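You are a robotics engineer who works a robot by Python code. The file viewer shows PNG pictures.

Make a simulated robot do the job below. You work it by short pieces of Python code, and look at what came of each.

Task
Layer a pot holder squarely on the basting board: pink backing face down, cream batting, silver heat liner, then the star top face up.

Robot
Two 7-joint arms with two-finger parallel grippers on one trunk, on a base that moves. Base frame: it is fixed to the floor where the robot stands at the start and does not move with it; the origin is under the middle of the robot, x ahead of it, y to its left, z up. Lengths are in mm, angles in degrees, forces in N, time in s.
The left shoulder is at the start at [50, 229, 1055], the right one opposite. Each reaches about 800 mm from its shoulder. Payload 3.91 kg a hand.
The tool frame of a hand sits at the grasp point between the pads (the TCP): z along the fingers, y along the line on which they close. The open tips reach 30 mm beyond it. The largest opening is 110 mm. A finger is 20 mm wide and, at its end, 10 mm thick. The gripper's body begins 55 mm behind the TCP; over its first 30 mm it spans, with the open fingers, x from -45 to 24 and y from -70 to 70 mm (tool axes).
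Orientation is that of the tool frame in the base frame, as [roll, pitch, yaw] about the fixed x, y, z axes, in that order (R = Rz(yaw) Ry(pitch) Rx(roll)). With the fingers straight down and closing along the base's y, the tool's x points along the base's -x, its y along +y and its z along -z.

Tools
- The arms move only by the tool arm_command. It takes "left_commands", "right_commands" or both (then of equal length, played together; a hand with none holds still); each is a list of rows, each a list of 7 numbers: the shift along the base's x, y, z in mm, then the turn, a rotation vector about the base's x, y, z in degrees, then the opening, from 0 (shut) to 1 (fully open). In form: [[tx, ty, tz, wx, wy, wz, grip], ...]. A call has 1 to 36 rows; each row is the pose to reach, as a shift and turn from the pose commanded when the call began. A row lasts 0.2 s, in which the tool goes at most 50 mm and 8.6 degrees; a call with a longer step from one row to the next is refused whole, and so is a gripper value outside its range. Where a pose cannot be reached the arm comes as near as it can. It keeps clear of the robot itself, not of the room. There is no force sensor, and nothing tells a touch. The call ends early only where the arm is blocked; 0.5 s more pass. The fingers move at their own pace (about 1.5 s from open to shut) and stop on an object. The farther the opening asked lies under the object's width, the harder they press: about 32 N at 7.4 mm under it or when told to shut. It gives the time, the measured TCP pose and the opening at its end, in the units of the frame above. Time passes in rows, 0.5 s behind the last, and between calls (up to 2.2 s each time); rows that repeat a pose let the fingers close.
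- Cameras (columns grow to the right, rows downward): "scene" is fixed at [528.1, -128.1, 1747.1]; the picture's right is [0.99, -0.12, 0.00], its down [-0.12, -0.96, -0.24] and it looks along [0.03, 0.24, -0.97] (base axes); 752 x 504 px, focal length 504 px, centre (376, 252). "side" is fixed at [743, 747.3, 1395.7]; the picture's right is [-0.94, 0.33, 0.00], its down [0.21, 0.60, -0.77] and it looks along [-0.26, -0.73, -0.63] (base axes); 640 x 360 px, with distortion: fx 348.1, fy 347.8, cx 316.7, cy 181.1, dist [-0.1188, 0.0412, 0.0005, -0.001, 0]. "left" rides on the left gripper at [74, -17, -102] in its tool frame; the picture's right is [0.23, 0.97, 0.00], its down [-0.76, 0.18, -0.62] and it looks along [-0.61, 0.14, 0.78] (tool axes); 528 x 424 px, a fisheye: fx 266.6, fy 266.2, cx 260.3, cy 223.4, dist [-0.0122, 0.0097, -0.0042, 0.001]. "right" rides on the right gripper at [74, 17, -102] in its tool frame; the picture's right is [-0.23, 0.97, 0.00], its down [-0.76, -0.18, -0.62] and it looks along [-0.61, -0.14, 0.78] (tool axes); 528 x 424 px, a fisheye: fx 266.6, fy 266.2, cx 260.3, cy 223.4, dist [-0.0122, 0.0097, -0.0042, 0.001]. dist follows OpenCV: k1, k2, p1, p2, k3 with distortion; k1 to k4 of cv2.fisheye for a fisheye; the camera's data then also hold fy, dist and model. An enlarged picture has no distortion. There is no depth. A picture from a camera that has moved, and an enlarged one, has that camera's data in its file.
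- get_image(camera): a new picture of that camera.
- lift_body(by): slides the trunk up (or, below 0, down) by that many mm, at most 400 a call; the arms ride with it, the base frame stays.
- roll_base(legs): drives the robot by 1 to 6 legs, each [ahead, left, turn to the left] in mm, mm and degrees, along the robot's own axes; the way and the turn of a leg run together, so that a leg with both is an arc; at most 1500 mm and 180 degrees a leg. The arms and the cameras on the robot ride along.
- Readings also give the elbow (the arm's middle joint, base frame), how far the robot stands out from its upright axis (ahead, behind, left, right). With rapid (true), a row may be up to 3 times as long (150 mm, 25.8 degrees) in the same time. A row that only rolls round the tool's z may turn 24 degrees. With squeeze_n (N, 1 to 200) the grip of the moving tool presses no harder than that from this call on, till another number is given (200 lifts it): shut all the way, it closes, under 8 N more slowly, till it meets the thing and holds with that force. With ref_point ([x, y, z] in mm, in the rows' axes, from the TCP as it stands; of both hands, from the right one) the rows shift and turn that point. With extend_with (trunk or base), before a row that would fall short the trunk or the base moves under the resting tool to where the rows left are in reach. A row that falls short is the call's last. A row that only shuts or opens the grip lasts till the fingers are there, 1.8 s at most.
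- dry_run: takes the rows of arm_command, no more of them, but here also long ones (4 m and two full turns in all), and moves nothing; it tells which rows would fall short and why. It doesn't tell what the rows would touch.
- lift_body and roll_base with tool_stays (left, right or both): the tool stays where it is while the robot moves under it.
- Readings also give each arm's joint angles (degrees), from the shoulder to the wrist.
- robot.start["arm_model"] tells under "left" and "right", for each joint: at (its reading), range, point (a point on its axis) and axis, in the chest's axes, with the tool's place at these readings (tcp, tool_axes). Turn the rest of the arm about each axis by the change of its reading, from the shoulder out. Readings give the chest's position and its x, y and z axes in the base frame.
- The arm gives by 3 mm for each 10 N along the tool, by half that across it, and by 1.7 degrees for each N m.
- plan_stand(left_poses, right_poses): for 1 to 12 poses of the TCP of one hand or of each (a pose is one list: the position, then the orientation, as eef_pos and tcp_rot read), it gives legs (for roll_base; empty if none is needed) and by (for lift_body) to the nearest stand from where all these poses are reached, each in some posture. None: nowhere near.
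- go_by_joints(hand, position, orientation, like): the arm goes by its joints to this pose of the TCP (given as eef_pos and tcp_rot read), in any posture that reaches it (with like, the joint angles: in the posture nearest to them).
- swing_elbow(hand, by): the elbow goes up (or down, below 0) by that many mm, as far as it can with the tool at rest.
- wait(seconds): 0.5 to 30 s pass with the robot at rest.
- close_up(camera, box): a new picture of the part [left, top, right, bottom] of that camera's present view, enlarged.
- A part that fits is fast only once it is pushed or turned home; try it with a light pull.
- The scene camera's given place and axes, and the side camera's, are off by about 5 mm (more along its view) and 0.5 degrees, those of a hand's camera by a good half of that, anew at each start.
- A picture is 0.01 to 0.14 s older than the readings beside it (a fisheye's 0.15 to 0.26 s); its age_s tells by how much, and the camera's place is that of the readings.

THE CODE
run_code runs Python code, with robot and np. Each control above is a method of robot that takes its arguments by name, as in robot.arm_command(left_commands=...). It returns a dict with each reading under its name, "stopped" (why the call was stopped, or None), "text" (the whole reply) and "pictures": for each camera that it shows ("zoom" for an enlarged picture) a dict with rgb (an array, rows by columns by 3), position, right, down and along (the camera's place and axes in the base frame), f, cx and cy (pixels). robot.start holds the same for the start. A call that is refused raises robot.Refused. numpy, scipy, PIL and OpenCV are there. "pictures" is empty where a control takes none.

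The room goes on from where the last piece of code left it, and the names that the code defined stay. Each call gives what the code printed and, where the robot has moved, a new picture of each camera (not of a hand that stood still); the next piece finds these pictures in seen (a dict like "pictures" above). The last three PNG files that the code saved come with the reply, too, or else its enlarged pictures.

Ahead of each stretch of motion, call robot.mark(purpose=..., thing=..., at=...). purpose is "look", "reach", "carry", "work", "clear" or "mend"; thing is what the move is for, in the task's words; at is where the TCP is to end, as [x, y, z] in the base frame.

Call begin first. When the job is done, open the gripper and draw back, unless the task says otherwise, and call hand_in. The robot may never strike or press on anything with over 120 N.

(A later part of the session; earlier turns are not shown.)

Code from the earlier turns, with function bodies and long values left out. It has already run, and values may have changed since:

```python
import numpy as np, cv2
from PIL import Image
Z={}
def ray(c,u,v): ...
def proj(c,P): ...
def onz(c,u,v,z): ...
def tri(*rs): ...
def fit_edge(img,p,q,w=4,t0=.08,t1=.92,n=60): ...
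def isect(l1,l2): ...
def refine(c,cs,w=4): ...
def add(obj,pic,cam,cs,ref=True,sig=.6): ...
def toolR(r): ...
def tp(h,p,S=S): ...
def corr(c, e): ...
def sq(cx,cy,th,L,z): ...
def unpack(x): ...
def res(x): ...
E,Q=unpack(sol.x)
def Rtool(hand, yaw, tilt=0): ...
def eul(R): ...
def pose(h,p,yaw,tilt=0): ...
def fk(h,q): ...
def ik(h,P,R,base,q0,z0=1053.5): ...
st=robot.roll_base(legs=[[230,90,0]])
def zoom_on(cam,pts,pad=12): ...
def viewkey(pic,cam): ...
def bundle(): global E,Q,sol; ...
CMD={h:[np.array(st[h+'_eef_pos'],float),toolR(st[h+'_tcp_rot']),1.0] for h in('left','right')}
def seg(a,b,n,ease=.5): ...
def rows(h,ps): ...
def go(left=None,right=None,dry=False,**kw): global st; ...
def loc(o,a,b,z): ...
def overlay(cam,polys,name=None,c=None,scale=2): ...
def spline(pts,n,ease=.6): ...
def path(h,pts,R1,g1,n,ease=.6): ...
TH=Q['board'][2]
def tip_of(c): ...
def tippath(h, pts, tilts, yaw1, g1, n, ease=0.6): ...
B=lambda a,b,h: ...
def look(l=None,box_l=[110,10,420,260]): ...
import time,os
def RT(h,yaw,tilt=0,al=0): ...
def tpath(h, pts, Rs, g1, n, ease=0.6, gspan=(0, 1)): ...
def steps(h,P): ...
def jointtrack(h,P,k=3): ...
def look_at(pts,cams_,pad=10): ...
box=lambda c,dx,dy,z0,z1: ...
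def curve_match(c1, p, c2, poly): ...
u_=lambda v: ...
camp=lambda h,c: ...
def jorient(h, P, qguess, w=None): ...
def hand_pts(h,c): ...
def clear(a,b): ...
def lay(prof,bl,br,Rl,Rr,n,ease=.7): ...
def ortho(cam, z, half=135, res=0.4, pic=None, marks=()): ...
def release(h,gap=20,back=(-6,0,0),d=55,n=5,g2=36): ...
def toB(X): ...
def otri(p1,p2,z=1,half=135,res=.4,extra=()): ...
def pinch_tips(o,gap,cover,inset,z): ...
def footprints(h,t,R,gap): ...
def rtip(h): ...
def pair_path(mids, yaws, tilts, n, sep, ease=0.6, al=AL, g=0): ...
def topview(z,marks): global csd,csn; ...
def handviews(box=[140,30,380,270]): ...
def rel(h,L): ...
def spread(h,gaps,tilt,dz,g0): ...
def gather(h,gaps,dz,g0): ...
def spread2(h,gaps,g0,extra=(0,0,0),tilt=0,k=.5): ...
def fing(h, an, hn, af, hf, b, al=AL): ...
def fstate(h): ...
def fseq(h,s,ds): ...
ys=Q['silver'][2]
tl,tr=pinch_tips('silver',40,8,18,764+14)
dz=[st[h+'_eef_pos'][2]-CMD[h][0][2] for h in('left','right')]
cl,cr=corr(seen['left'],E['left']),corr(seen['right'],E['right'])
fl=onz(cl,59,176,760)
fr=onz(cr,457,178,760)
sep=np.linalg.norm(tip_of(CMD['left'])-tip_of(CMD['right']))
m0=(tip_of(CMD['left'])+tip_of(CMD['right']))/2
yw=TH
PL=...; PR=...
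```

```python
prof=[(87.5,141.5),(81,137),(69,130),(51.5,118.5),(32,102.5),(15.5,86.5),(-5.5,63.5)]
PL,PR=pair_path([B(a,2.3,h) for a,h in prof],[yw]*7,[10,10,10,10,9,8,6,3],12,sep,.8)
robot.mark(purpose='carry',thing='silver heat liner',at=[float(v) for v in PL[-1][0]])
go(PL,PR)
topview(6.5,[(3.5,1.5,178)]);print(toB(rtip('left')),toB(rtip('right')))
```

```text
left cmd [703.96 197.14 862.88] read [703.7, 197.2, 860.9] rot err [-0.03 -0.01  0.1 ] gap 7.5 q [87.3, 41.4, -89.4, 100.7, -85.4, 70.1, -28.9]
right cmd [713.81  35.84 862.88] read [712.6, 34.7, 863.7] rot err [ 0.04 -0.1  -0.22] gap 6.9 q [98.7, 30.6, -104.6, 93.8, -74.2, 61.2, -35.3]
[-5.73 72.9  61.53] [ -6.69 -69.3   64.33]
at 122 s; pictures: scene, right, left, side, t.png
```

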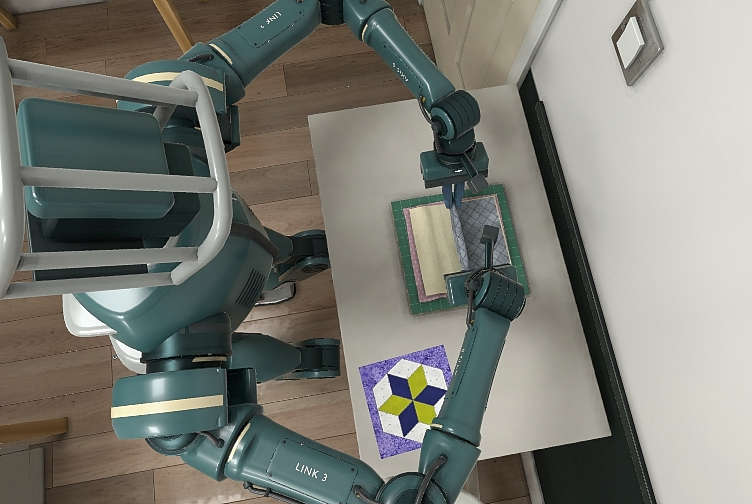

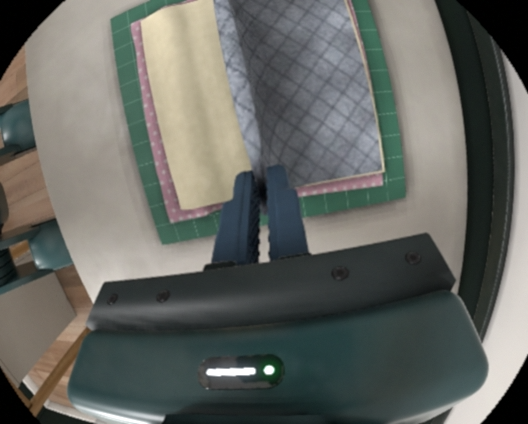

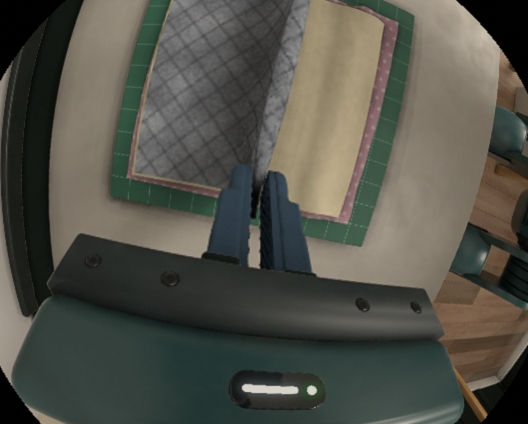

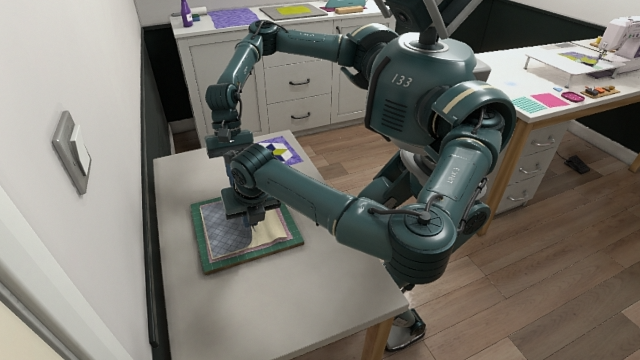

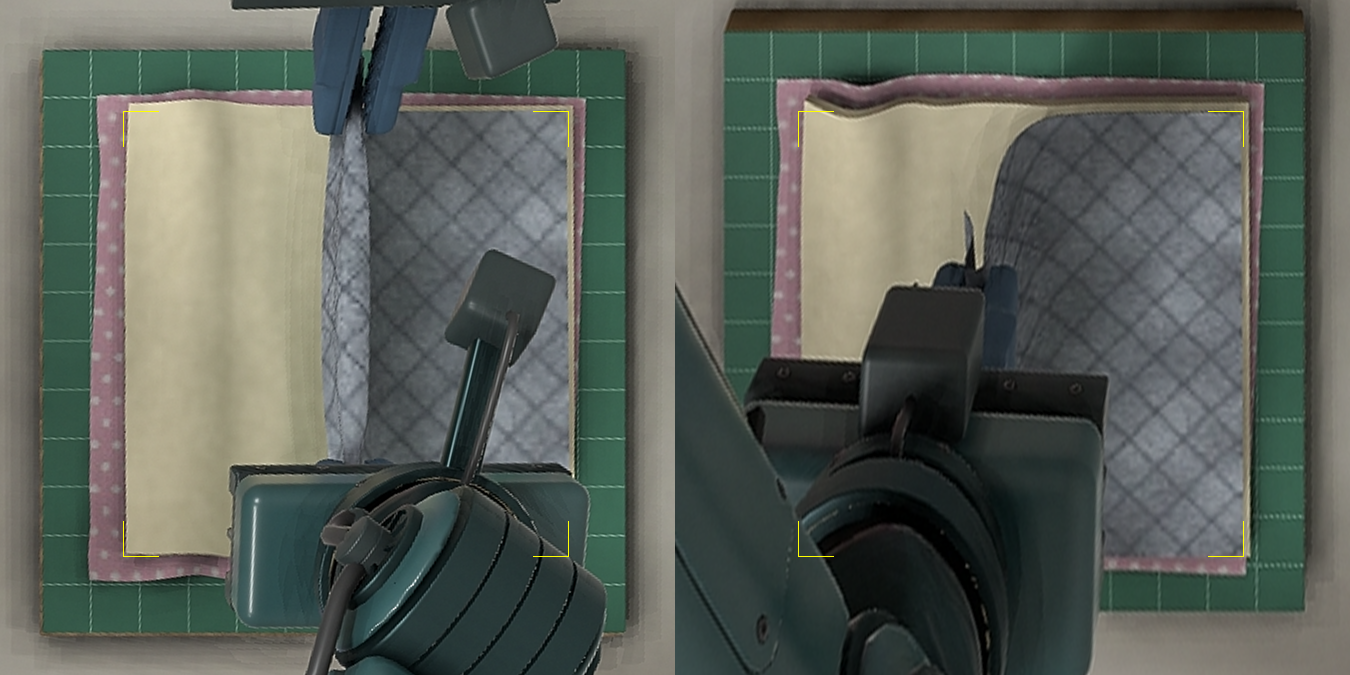

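```python
PL,PR=pair_path([B(-22,2.3,41.5),B(-33.5,2.3,28.5),B(-38.7,2.3,21),B(-40,2.3,14.3)],[yw]*4,[3,-5,-12,-16,-18],8,sep,.8)
PL=[[p+[0,0,.6],R,g] for p,R,g in PL]
robot.mark(purpose='carry',thing='silver heat liner',at=[float(v) for v in PL[-1][0]])
go(PL,PR)
topview(6.5,[(3.5,1.5,178)]);handviews();print(toB(rtip('left')),toB(rtip('right')))
Z['zside']=robot.close_up(camera='side',box=[205,180,315,270])['pictures']['zoom'];Image.fromarray(Z['zside']['rgb']).save('t3.png')
```

```text
left cmd [679.69 195.66 812.94] read [679.5, 195.4, 811.4] rot err [-0.01 -0.07  0.11] gap 7.4 q [80.3, 36.5, -89.6, 88.4, -71.5, 78.0, -35.1]
right cmd [689.54  34.36 812.34] read [688.6, 34.6, 811.7] rot err [-0.09 -0.16 -0.03] gap 6.9 q [89.8, 25.2, -103.4, 80.3, -60.7, 73.0, -42.5]
[-40.15  72.57  13.35] [-40.85 -67.98  13.62]
at 124 s; pictures: scene, right, left, side, t.png, t2.png, t3.png
```

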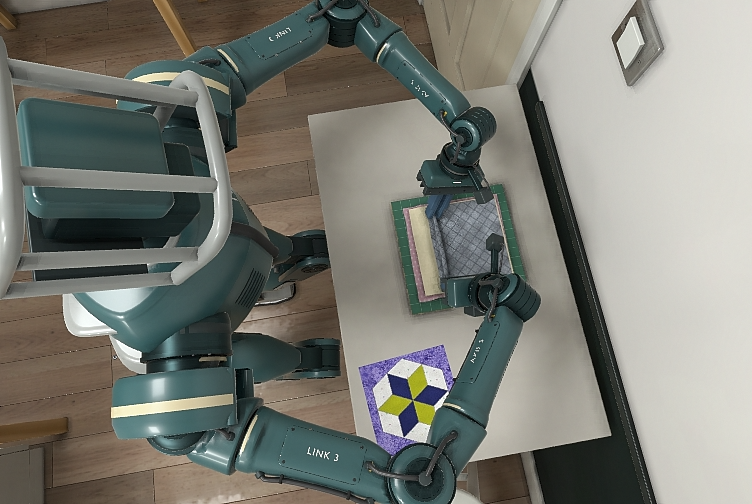

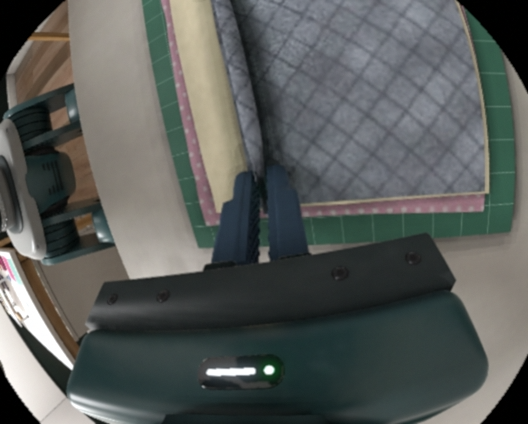

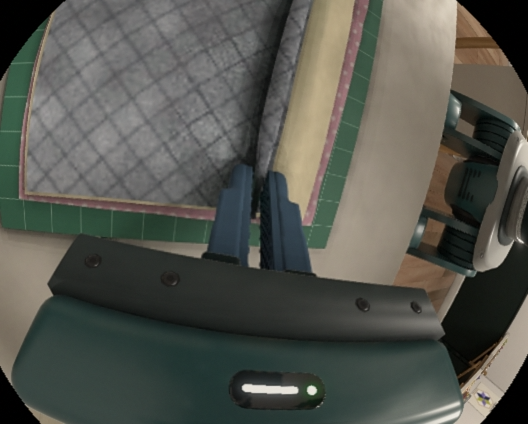

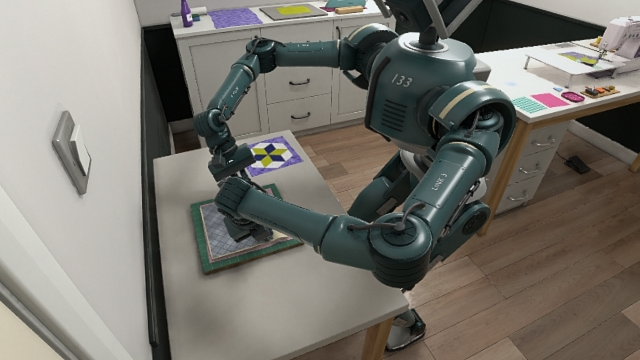

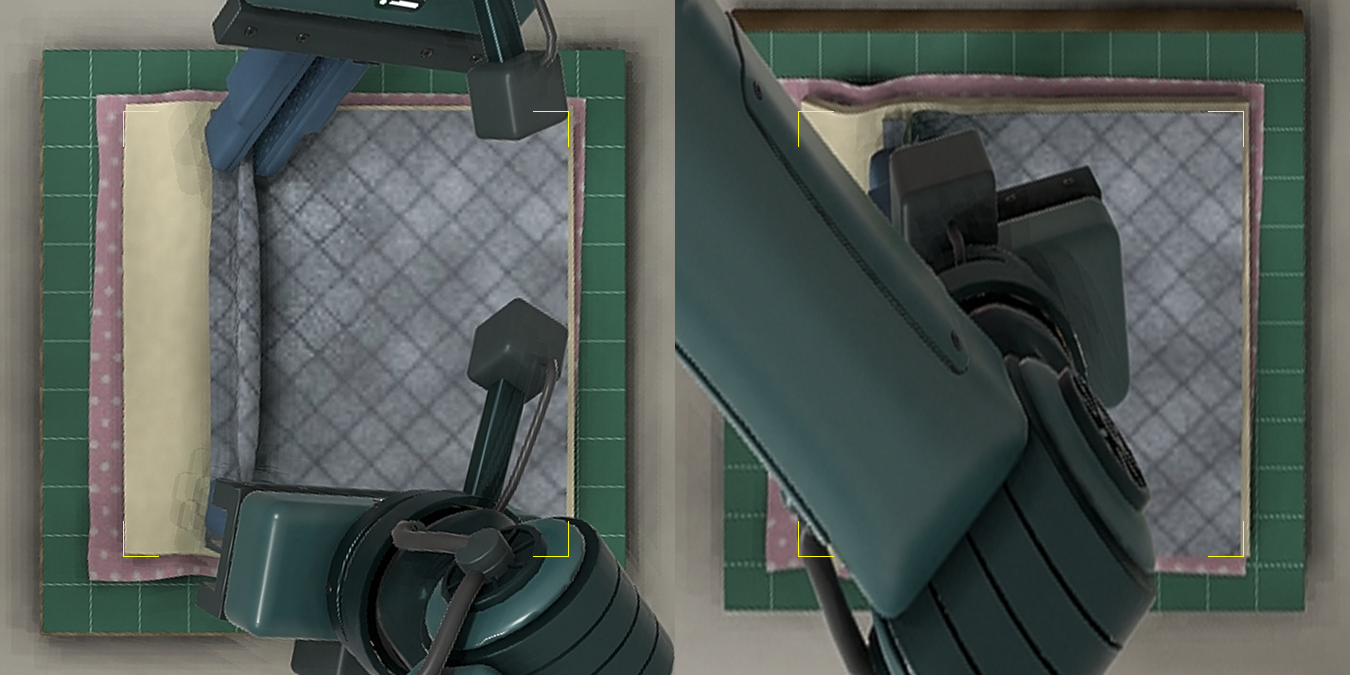

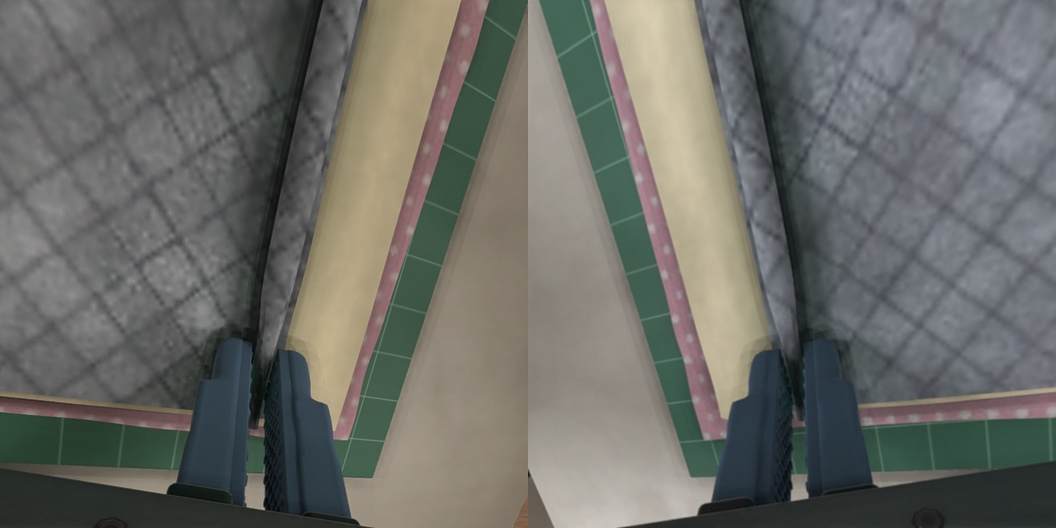

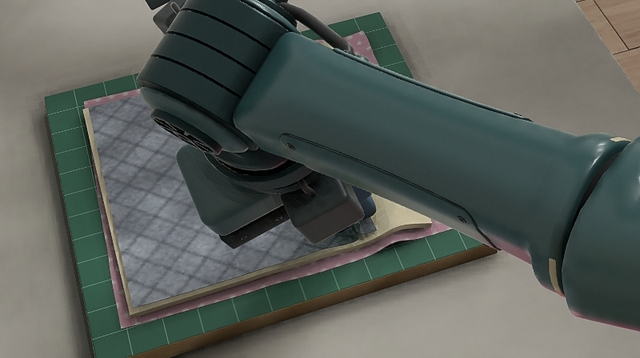

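```python
def open_far_fixed(h,gaps,g0):
    p,R,g=CMD[h];v=R[:,1]*(-1 if h=='left' else 1)
    return [[p-v*(gp-g0)/2,R,gp/110] for gp in gaps]
gaps=[11,17,24,31,38,44]
PL,PR=open_far_fixed('left',gaps,7.4),open_far_fixed('right',gaps,6.9)
robot.mark(purpose='clear',thing='silver heat liner',at=[float(v) for v in PL[-1][0]])
go(PL,PR)
topview(6.5,[(3.5,1.5,178)]);handviews();print(toB(rtip('left')),toB(rtip('right')))
```

```text
left cmd [662.32 194.6  818.59] read [661.4, 193.1, 818.4] rot err [ 0.01 -0.17  0.04] gap 43.9 q [80.7, 38.6, -89.5, 93.6, -72.0, 77.3, -32.0]
right cmd [671.93  33.28 818.07] read [673.6, 33.0, 818.6] rot err [ 0.01 -0.07 -0.1 ] gap 43.8 q [91.3, 27.1, -104.5, 85.3, -60.3, 71.5, -40.1]
[-58.32  71.39  20.34] [-55.94 -68.6   20.55]
at 125 s; pictures: scene, right, left, side, t.png, t2.png
```

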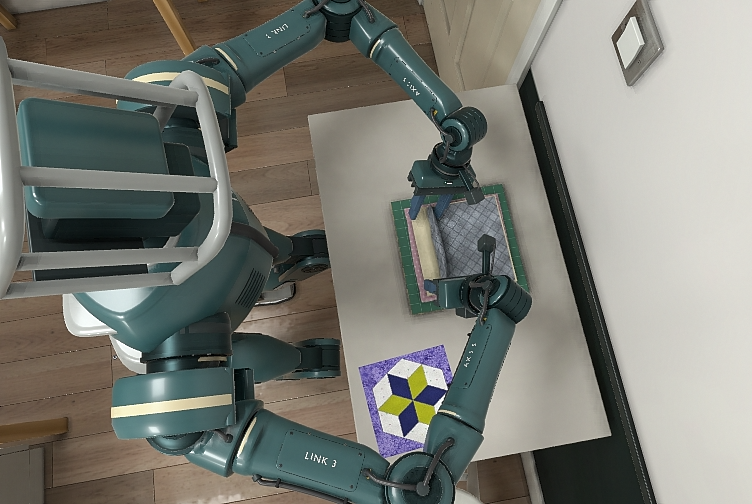

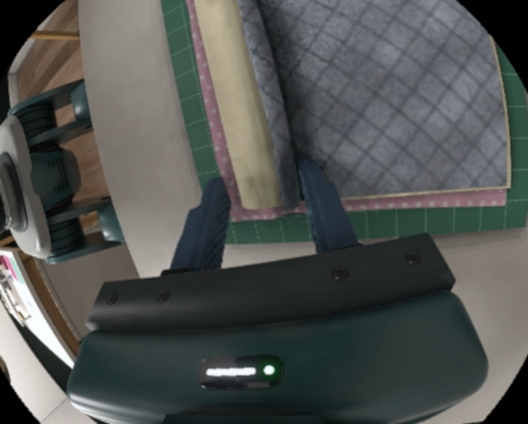

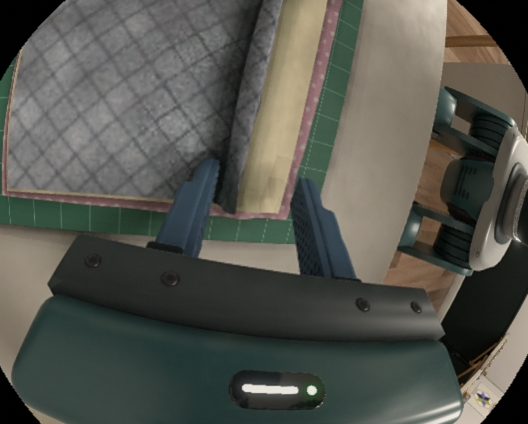

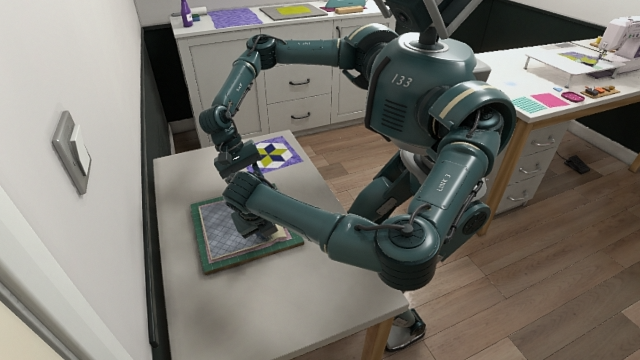

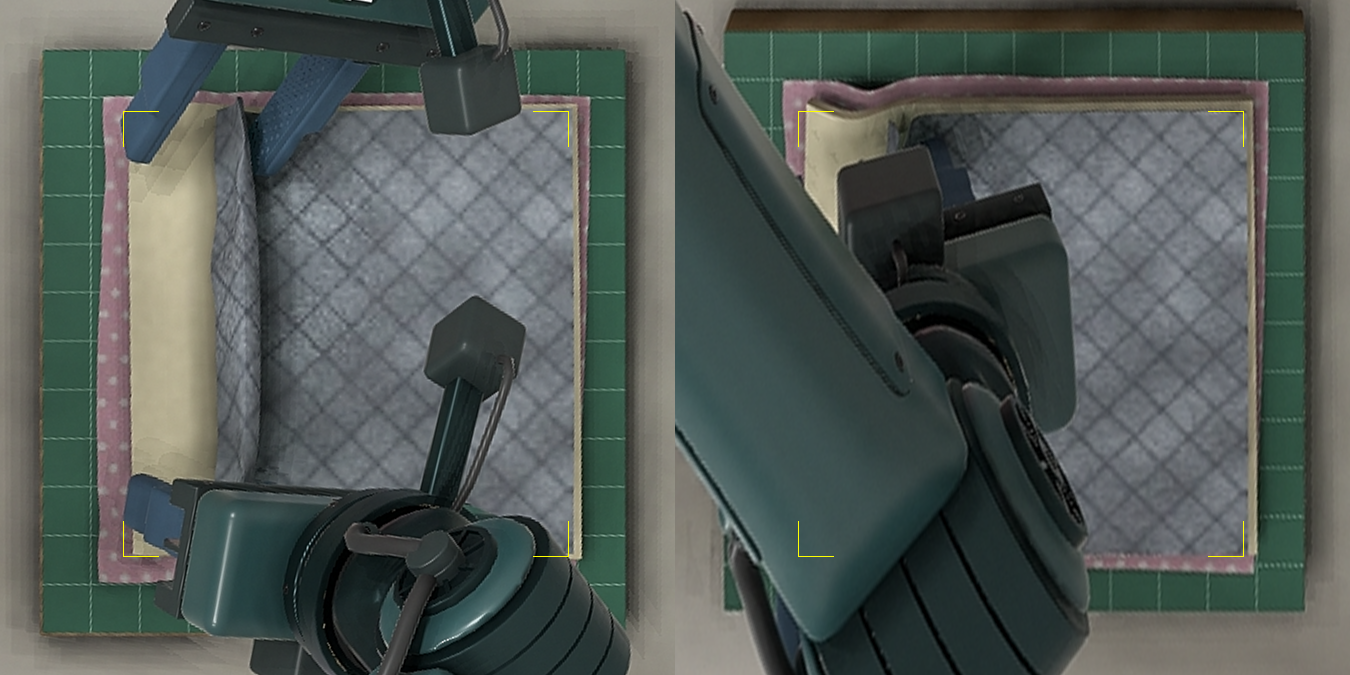

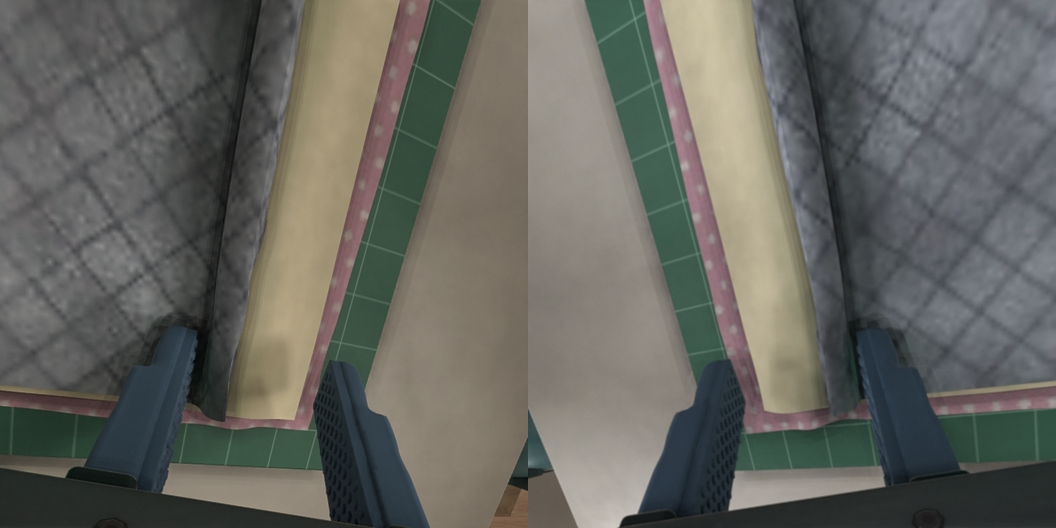

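```python
def close_far_fixed(h,gaps,g0):
    P=open_far_fixed(h,gaps,g0);P[-1][2]=0;return P
gaps=[38,31,24,17,11,7.2]
PL,PR=close_far_fixed('left',gaps,44),close_far_fixed('right',gaps,44)
sv=dict(CMD);CMD['left']=PL[-1];CMD['right']=PR[-1]
bl,br=toB(tip_of(PL[-1]))[1],toB(tip_of(PR[-1]))[1]
for h,P,b,dz in(('left',PL,bl,.5),('right',PR,br,0)):
    e=fing(h,-48.7,5.6+dz,-31.5,4.9+dz,b);e[2]=0
    P+=tpath(h,[tip_of(e)],e[1],0,4,.6)
CMD.update(sv);steps('left',PL)
robot.mark(purpose='work',thing='silver heat liner',at=[float(v) for v in PL[-1][0]])
go(PL,PR)
topview(6.5,[(3.5,1.5,178)]);handviews();print(toB(rtip('left')),toB(rtip('right')),toB(tip_of(CMD['left'])),toB(tip_of(CMD['right'])))
```

```text
left max step 3.5 4.8
left cmd [672.04 195.19 808.57] read [670.9, 194.0, 808.9] rot err [-0.23  0.1  -0.08] gap 2.0 q [81.0, 42.3, -91.1, 103.1, -86.8, 67.4, -27.7]
right cmd [681.89  33.89 808.07] read [681.8, 34.3, 809.3] rot err [ 0.32  0.03 -0.14] gap 1.9 q [93.4, 31.1, -107.2, 96.0, -74.8, 58.3, -34.3]
[-41.38  71.61   9.55] [-40.15 -67.67   9.96] [-40.1   72.84   9.17] [-40.1  -68.24   8.67]
at 128 s; pictures: scene, right, left, side, t.png, t2.png
```

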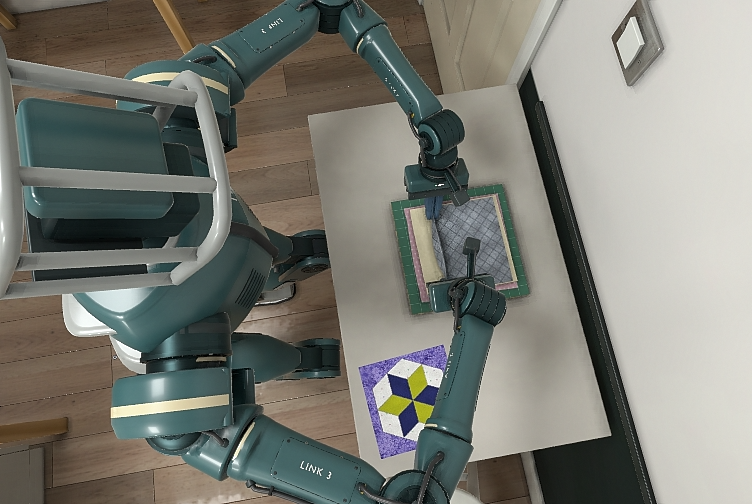

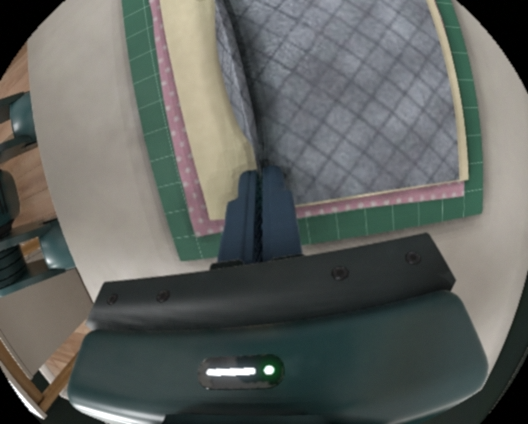

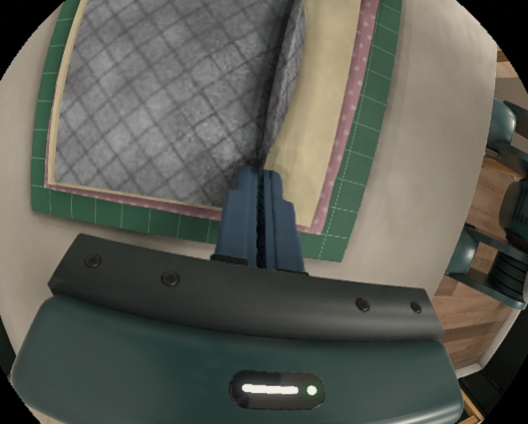

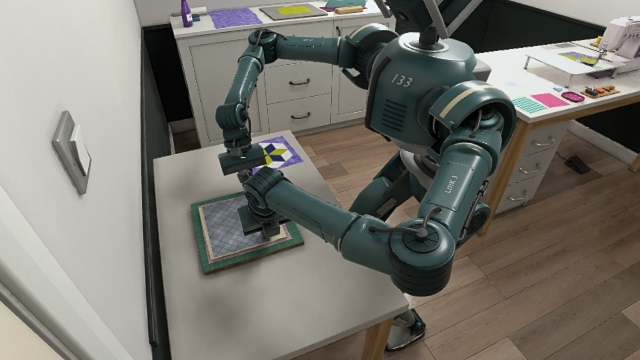

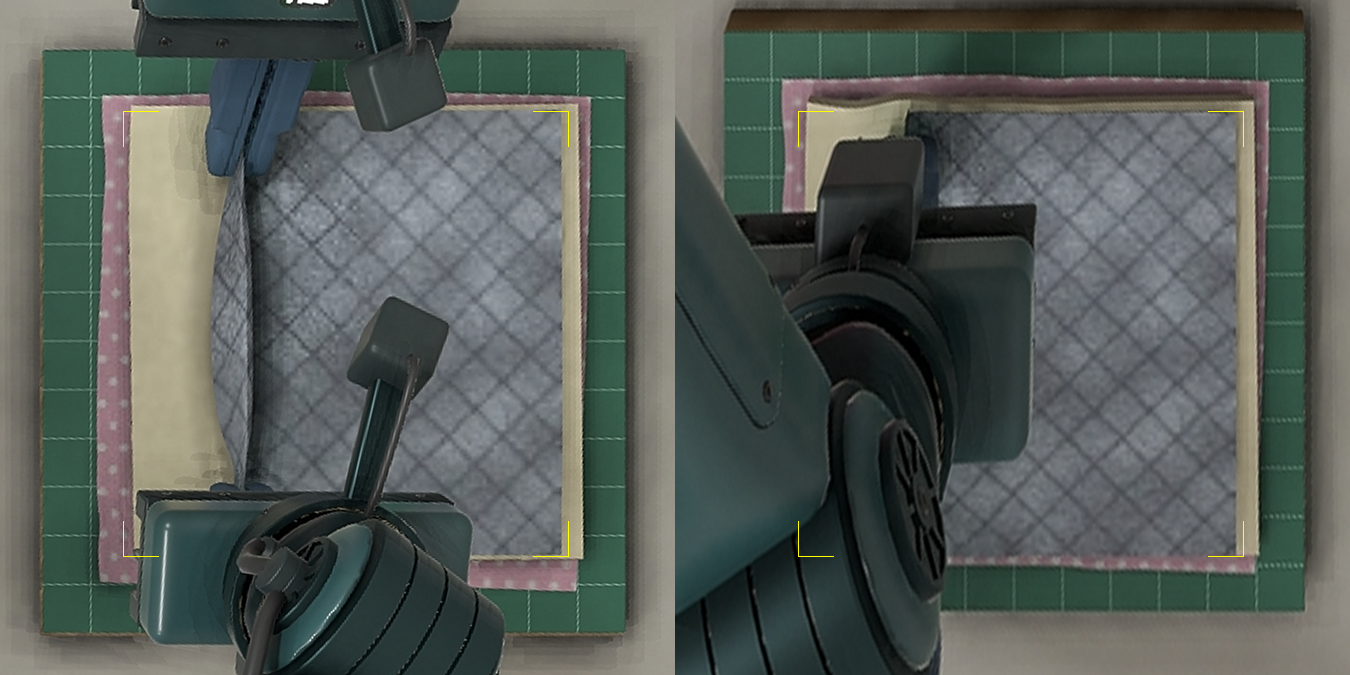

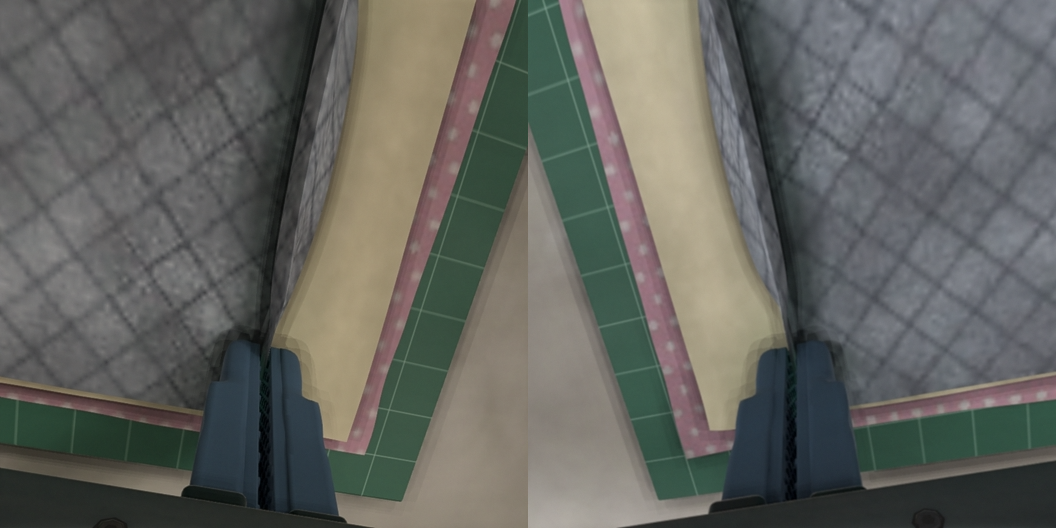

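```python
def strip_sim(cases,T=1.3,dt=2.5e-4,N=23,l=5.5,snap=()):
    # each case: c (bending length), ky (yield curvature 1/mm), mu, h (tip height), tilt, leg (in pads), ext (flap beyond tips), far_fixed
    K=len(cases);g=9810.;c_=np.array([q['c'] for q in cases])[:,None];ky=np.array([q['ky'] for q in cases])[:,None];mu=np.array([q['mu'] for q in cases])[:,None]
    X=np.zeros((K,N,2));tips=np.zeros((K,2));V_=np.zeros((K,2));U_=np.zeros((K,2))
    for k,q in enumerate(cases):
        t=np.radians(q['tilt']);up=np.array([-np.sin(t),np.cos(t)]);v=np.array([np.cos(t),np.sin(t)]);tip=np.array([0,q['h']]);w=2.2
        tips[k]=tip;V_[k]=v;U_[k]=up
        p0=tip+v*w;p1=p0-up*max(2,q['h']*.5);p3=np.array([14+q['h']*1.1,0.]);p2=p3-[8+q['h']*.7,0]
        s=np.linspace(0,1,30)[:,None];bz=(1-s)**3*p0+3*s*(1-s)**2*p1+3*s*s*(1-s)*p2+s**3*p3;bz[:,1]=np.maximum(bz[:,1],0)
        P=np.vstack([tip-v*w-up*q['ext'],tip-v*w+up*q['leg'],tip+v*w+up*q['leg'],bz,[300,0]])
        S_=np.r_[0,np.cumsum(np.linalg.norm(np.diff(P,axis=0),axis=1))];ss=np.arange(N)*l
        X[k]=np.c_[np.interp(ss,S_,P[:,0]),np.interp(ss,S_,P[:,1])]
    def ang(X):
        e=np.diff(X,axis=1);a=np.arctan2(e[:,:-1,0]*e[:,1:,1]-e[:,:-1,1]*e[:,1:,0],(e[:,:-1]*e[:,1:]).sum(-1));return e,a
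    e,th=ang(X);l0=np.linalg.norm(e,axis=2);th0=th-np.clip(th,-ky*l,ky*l);thp=th.copy();Vel=np.zeros_like(X);kb=g*c_**3/l/l
    out=[]
    for it in range(int(T/dt)):
        tm=it*dt;gap=5.4+min(45,75*max(0,tm-.05));e,th=ang(X);th0=th-np.clip(th-th0,-ky*l,ky*l)
        M=kb*((th-th0)+3e-4*(th-thp)/dt);thp=th;nrm=np.stack([-e[...,1],e[...,0]],-1)/(e*e).sum(-1,keepdims=True)
        Q_=np.zeros((K,N-1));Q_[:,1:]-=M;Q_[:,:-1]+=M;Fs=Q_[...,None]*nrm;A=np.zeros_like(X);A[:,1:]+=Fs;A[:,:-1]-=Fs
        ln=np.linalg.norm(e,axis=2);d=e/ln[...,None];Ft=(2.5e6*(ln-l0)+150*(np.diff(Vel,axis=1)*d).sum(-1))[...,None]*d;A[:,1:]-=Ft;A[:,:-1]+=Ft
        A[...,1]-=g;Vel=Vel*(1-8*dt)+A*dt
        # fingers
        for sg in(1,-1):
            off=2.7 if sg==1 else 2.7-gap;vf=V_*(0 if sg==1 else (-75. if .05<tm<.65 else 0))
            r=X+Vel*dt-tips[:,None];a=sg*((r*V_[:,None]).sum(-1)-off);b=(r*U_[:,None]).sum(-1)
            ins=(a>0)&(a<10)&(b>0);side=a<b;pen=np.where(ins,np.minimum(a,b),0);n_=np.where(side[...,None],-sg*V_[:,None],-U_[:,None])
            dv=np.minimum(pen/dt,400);Vel+=dv[...,None]*n_;t_=np.stack([-n_[...,1],n_[...,0]],-1);vt=((Vel-vf[:,None])*t_).sum(-1)
            Vel-=np.clip(vt,-1.1*dv,1.1*dv)[...,None]*t_
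        dv=np.maximum(0,-(X[...,1]+Vel[...,1]*dt))/dt;Vel[...,1]+=dv;Vel[...,0]-=np.clip(Vel[...,0],-mu*dv,mu*dv);Vel[:,-1]=0
        X=X+Vel*dt
    return X
import itertools
mats=[dict(c=c,ky=ky,mu=mu) for c in(11,16) for ky in(.06,.15,.5) for mu in(.6,1.2)]
rels=[dict(h=4,tilt=-18,leg=13,ext=5)]+[dict(h=h,tilt=t,leg=23,ext=0) for h in(4,12,22,32) for t in(10,-20,-40)]
cases=[{**m,**r} for r in rels for m in mats]
t0=time.time();X=strip_sim(cases,T=1.1,dt=1e-4);print(time.time()-t0,np.isnan(X).sum())
im=np.full((len(rels)*62,len(mats)*130+90,3),255,np.uint8)
for i,r in enumerate(rels):
    cv2.putText(im,f"h{r['h']} t{r['tilt']}",(2,i*62+40),0,.45,(0,0,0),1)
    for j,m in enumerate(mats):
        x=np.nan_to_num(X[i*len(mats)+j]);p=np.c_[90+j*130+75+np.clip(x[:,0],-75,50),i*62+56-np.clip(x[:,1],0,55)].astype(np.int32);cv2.polylines(im,[p],False,(200,0,0),1)
for j,m in enumerate(mats): cv2.putText(im,f"c{m['c']} y{m['ky']} m{m['mu']}",(95+j*130,12),0,.42,(0,0,200),1)
Image.fromarray(im).save('t.png')
```

```text
20.482993841171265 0
at 128 s; pictures: t.png
```

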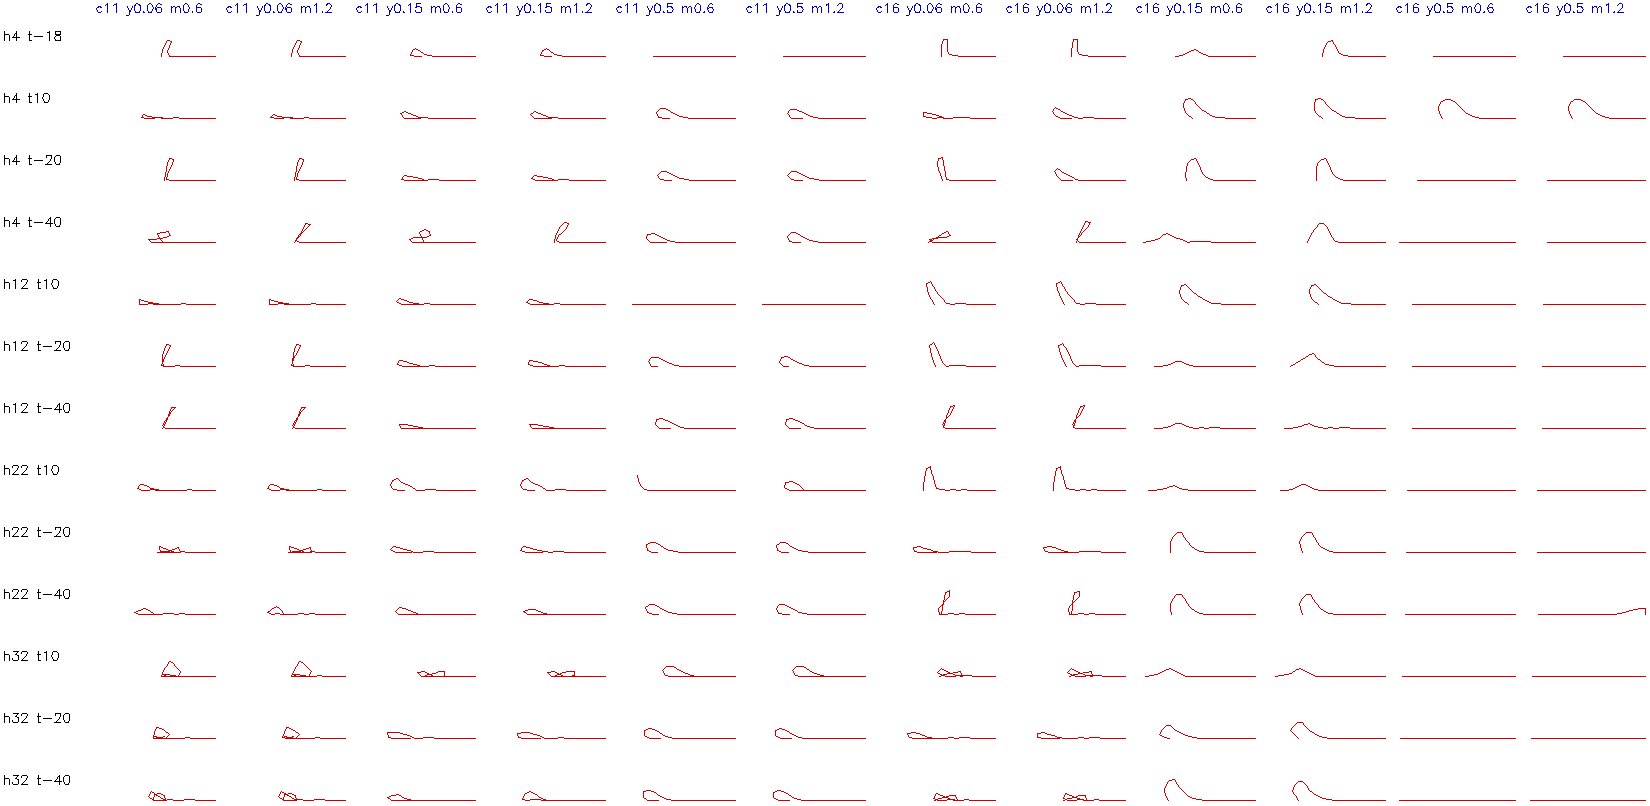

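```python
def strip2(cases,keys,dt=1e-4,N=21,l=6.5,snaps=()):
    # keys(case): rows of (time, near inner corner x,y, far inner corner x,y); pads square to the line between them
    K=len(cases);g=9810.;col=lambda k:np.array([q[k] for q in cases],float)[:,None];c_,ky,mu=col('c'),col('ky'),col('mu')
    KY=np.array([keys(q) for q in cases],float);T=KY[0,-1,0];X=np.zeros((K,N,2))
    def at(tm):
        ts=KY[0,:,0];i=min(np.searchsorted(ts,tm,'right')-1,len(ts)-2);f=(tm-ts[i])/(ts[i+1]-ts[i]);d=KY[:,i+1,1:]-KY[:,i,1:];return KY[:,i,1:]+f*d,d/(ts[i+1]-ts[i])
    for k,q in enumerate(cases):
        n0,f0=KY[k,0,1:3],KY[k,0,3:5];v=u_(f0-n0);up=np.array([-v[1],v[0]]);a=n0+v*.3;b=f0-v*.3
        fl=a-up*q['ext'] if a[1]-up[1]*q['ext']>0 else None
        head=[fl] if fl is not None else [[a[0]-up[0]*a[1]-(q['ext']-a[1]),0],[a[0]-up[0]*a[1],0]]
        P=np.vstack(head+[a+up*q['leg'],b+up*q['leg'],b-up*.5,[b[0]+10,0],[300,0]]);P[:,1]=np.maximum(P[:,1],0)
        S_=np.r_[0,np.cumsum(np.linalg.norm(np.diff(P,axis=0),axis=1))];ss=np.arange(N)*l;X[k]=np.c_[np.interp(ss,S_,P[:,0]),np.interp(ss,S_,P[:,1])]
    def ang(X):
        e=np.diff(X,axis=1);return e,np.arctan2(e[:,:-1,0]*e[:,1:,1]-e[:,:-1,1]*e[:,1:,0],(e[:,:-1]*e[:,1:]).sum(-1))
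    e,th=ang(X);l0=np.linalg.norm(e,axis=2);th0=th-np.clip(th,-ky*l,ky*l);thp=th.copy();Vel=np.zeros_like(X);kb=g*c_**3/l/l;out=[];sn=list(snaps)+[T-2*dt]
    for it in range(int(T/dt)):
        tm=it*dt;e,th=ang(X);th0=th-np.clip(th-th0,-ky*l,ky*l)
        M=kb*((th-th0)+1e-3*(th-thp)/dt);thp=th;nrm=np.stack([-e[...,1],e[...,0]],-1)/(e*e).sum(-1,keepdims=True)
        Q_=np.zeros((K,N-1));Q_[:,1:]-=M;Q_[:,:-1]+=M;Fs=Q_[...,None]*nrm;A=np.zeros_like(X);A[:,1:]+=Fs;A[:,:-1]-=Fs
        ln=np.linalg.norm(e,axis=2);d=e/ln[...,None];Ft=(2.5e6*(ln-l0)+150*(np.diff(Vel,axis=1)*d).sum(-1))[...,None]*d;A[:,1:]-=Ft;A[:,:-1]+=Ft
        A[...,1]-=g;Fp,Fv=at(tm);V_=Fp[:,2:]-Fp[:,:2];V_/=np.linalg.norm(V_,axis=1,keepdims=True);U_=np.c_[-V_[:,1],V_[:,0]]
        for w in(0,.33,.67):
            Y=X[:,:-1]*(1-w)+X[:,1:]*w;VY=Vel[:,:-1]*(1-w)+Vel[:,1:]*w
            for sg,o,vf in((1,Fp[:,2:],Fv[:,2:]),(-1,Fp[:,:2],Fv[:,:2])):
                r=Y-o[:,None];a=sg*(r*V_[:,None]).sum(-1);b=(r*U_[:,None]).sum(-1);pen=np.minimum(np.minimum(a,10-a),b);ins=pen>0
                if not ins.any(): continue
                n_=np.where((b<=pen)[...,None],-U_[:,None],np.where((a<5)[...,None],-sg*V_[:,None],sg*V_[:,None]));t_=np.stack([-n_[...,1],n_[...,0]],-1);rv=VY-vf[:,None]
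                fn=np.where(ins,np.maximum(0,2e6*pen-500*(rv*n_).sum(-1)),0);ft=-np.clip(5000*(rv*t_).sum(-1),-1.5*fn,1.5*fn);Fc=fn[...,None]*n_+ft[...,None]*t_
                A[:,:-1]+=Fc*(1-w);A[:,1:]+=Fc*w
        Vel=Vel*(1-8*dt)+A*dt
        dv=np.maximum(0,-(X[...,1]+Vel[...,1]*dt))/dt;Vel[...,1]+=dv;Vel[...,0]-=np.clip(Vel[...,0],-mu*dv,mu*dv);Vel[:,-1]=0
        X=X+Vel*dt
        if sn and tm>=sn[0]: out.append((X.copy(),Fp.copy()));sn.pop(0)
    return out
def show(out,cases,lab,s=1.6,W=170,H=62):
    im=np.full((len(cases)*H,len(out)*W+200,3),255,np.uint8)
    for i,q in enumerate(cases):
        cv2.putText(im,lab(q),(2,i*H+40),0,.42,(0,0,0),1)
        for j,(X,Fp) in enumerate(out):
            tr_=lambda x:np.c_[200+j*W+85+np.clip(x[:,0]*s,-85,80),i*H+H-4-np.clip(x[:,1]*s,-3,H-6)].astype(np.int32)
            cv2.polylines(im,[tr_(np.nan_to_num(X[i]))],False,(200,0,0),1);v=u_(Fp[i,2:]-Fp[i,:2]);up=np.array([-v[1],v[0]])
            for sg,o in((1,Fp[i,2:]),(-1,Fp[i,:2])): cv2.polylines(im,[tr_(np.array([o+up*30,o,o+sg*v*10,o+sg*v*10+up*30]))],False,(0,0,200),1)
    Image.fromarray(im).save('t.png')
mats=[dict(c=11,ky=.06,mu=.7),dict(c=16,ky=.06,mu=.7),dict(c=16,ky=.1,mu=.7),dict(c=16,ky=.15,mu=1.2),dict(c=20,ky=.08,mu=1.0)]
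def keys(q):
    t=np.radians(-30);v=np.array([np.cos(t),np.sin(t)]);f=np.array([0,5.]);n=f-4*v;n2=f-16*v;x=q['x']
    return [(0,*n,*f),(.05,*n,*f),(.3,*n2,*f),(.45,*n2,*f),(.8,-12,13,25,12),(1.1,x,8,35,8),(1.4,x,-.05,38,-.05),(2.1,x-38,-.05,38,-.05),(2.3,x-38,15,38,15),(2.5,x-38,15,38,15)]
cases=[{**m,'leg':21,'ext':0,'x':x} for x in(-4,-1,2) for m in mats]
t0=time.time();out=strip2(cases,keys,snaps=(.04,.45,.8,1.1,1.4,1.7,2.1));print(time.time()-t0)
show(out,cases,lambda q:f"x{q['x']} c{q['c']} y{q['ky']} m{q['mu']}")
```

```text
19.014322519302368
at 128 s; pictures: t.png
```

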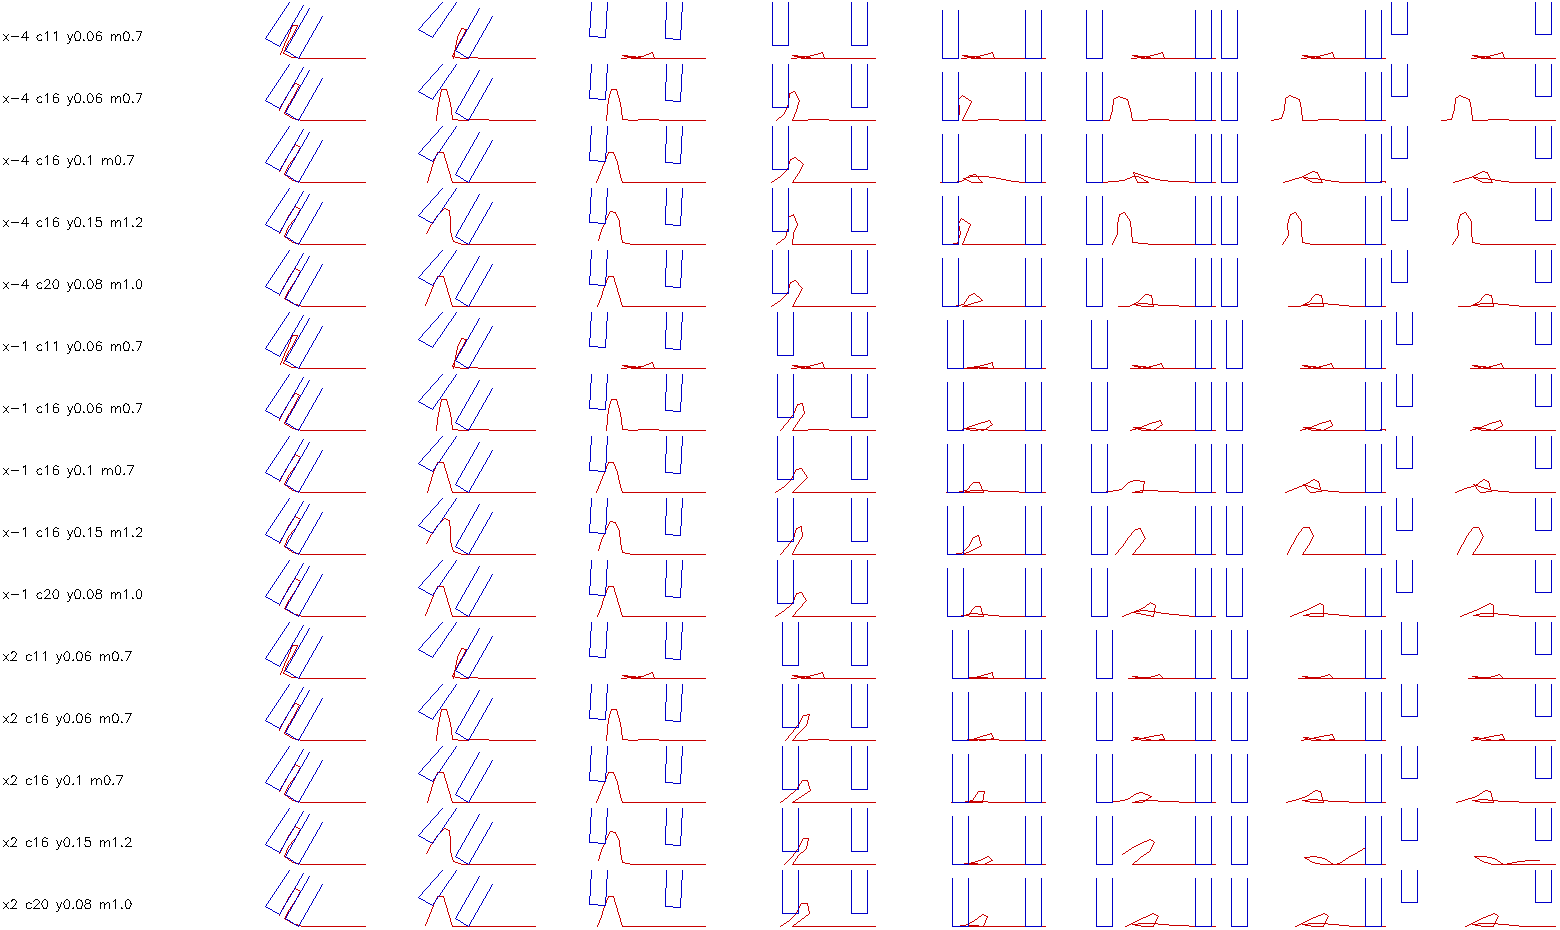

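```python
L=[(0,0,3.3,0),(0,0,3.3,8),(0,0,5,13),(0,0,10,13),(0,0,13,13),(0,0,13,13),(0,0,13,0)]
PL,PR=rel('left',L),rel('right',L)
robot.mark(purpose='mend',thing='silver heat liner',at=[float(v) for v in PL[-1][0]])
go(PL,PR)
topview(6.5,[(3.5,1.5,178)]);handviews();print(toB(rtip('left')),toB(rtip('right')))
Z['zside']=robot.close_up(camera='side',box=[230,215,300,265])['pictures']['zoom'];Image.fromarray(Z['zside']['rgb']).save('t3.png')
```

```text
left cmd [672.04 195.19 821.57] read [672.0, 196.2, 821.3] rot err [-0.23  0.1  -0.08] gap 1.9 q [83.5, 42.7, -91.8, 103.8, -84.8, 67.9, -27.4]
right cmd [681.89  33.89 821.07] read [682.5, 34.4, 822.5] rot err [-0.19  0.1  -0.21] gap 2.0 q [95.8, 30.8, -107.7, 96.4, -73.1, 59.1, -33.9]
[-40.14  73.74  21.95] [-39.48 -67.85  23.08]
at 134 s; pictures: scene, right, left, side, t.png, t2.png, t3.png
```

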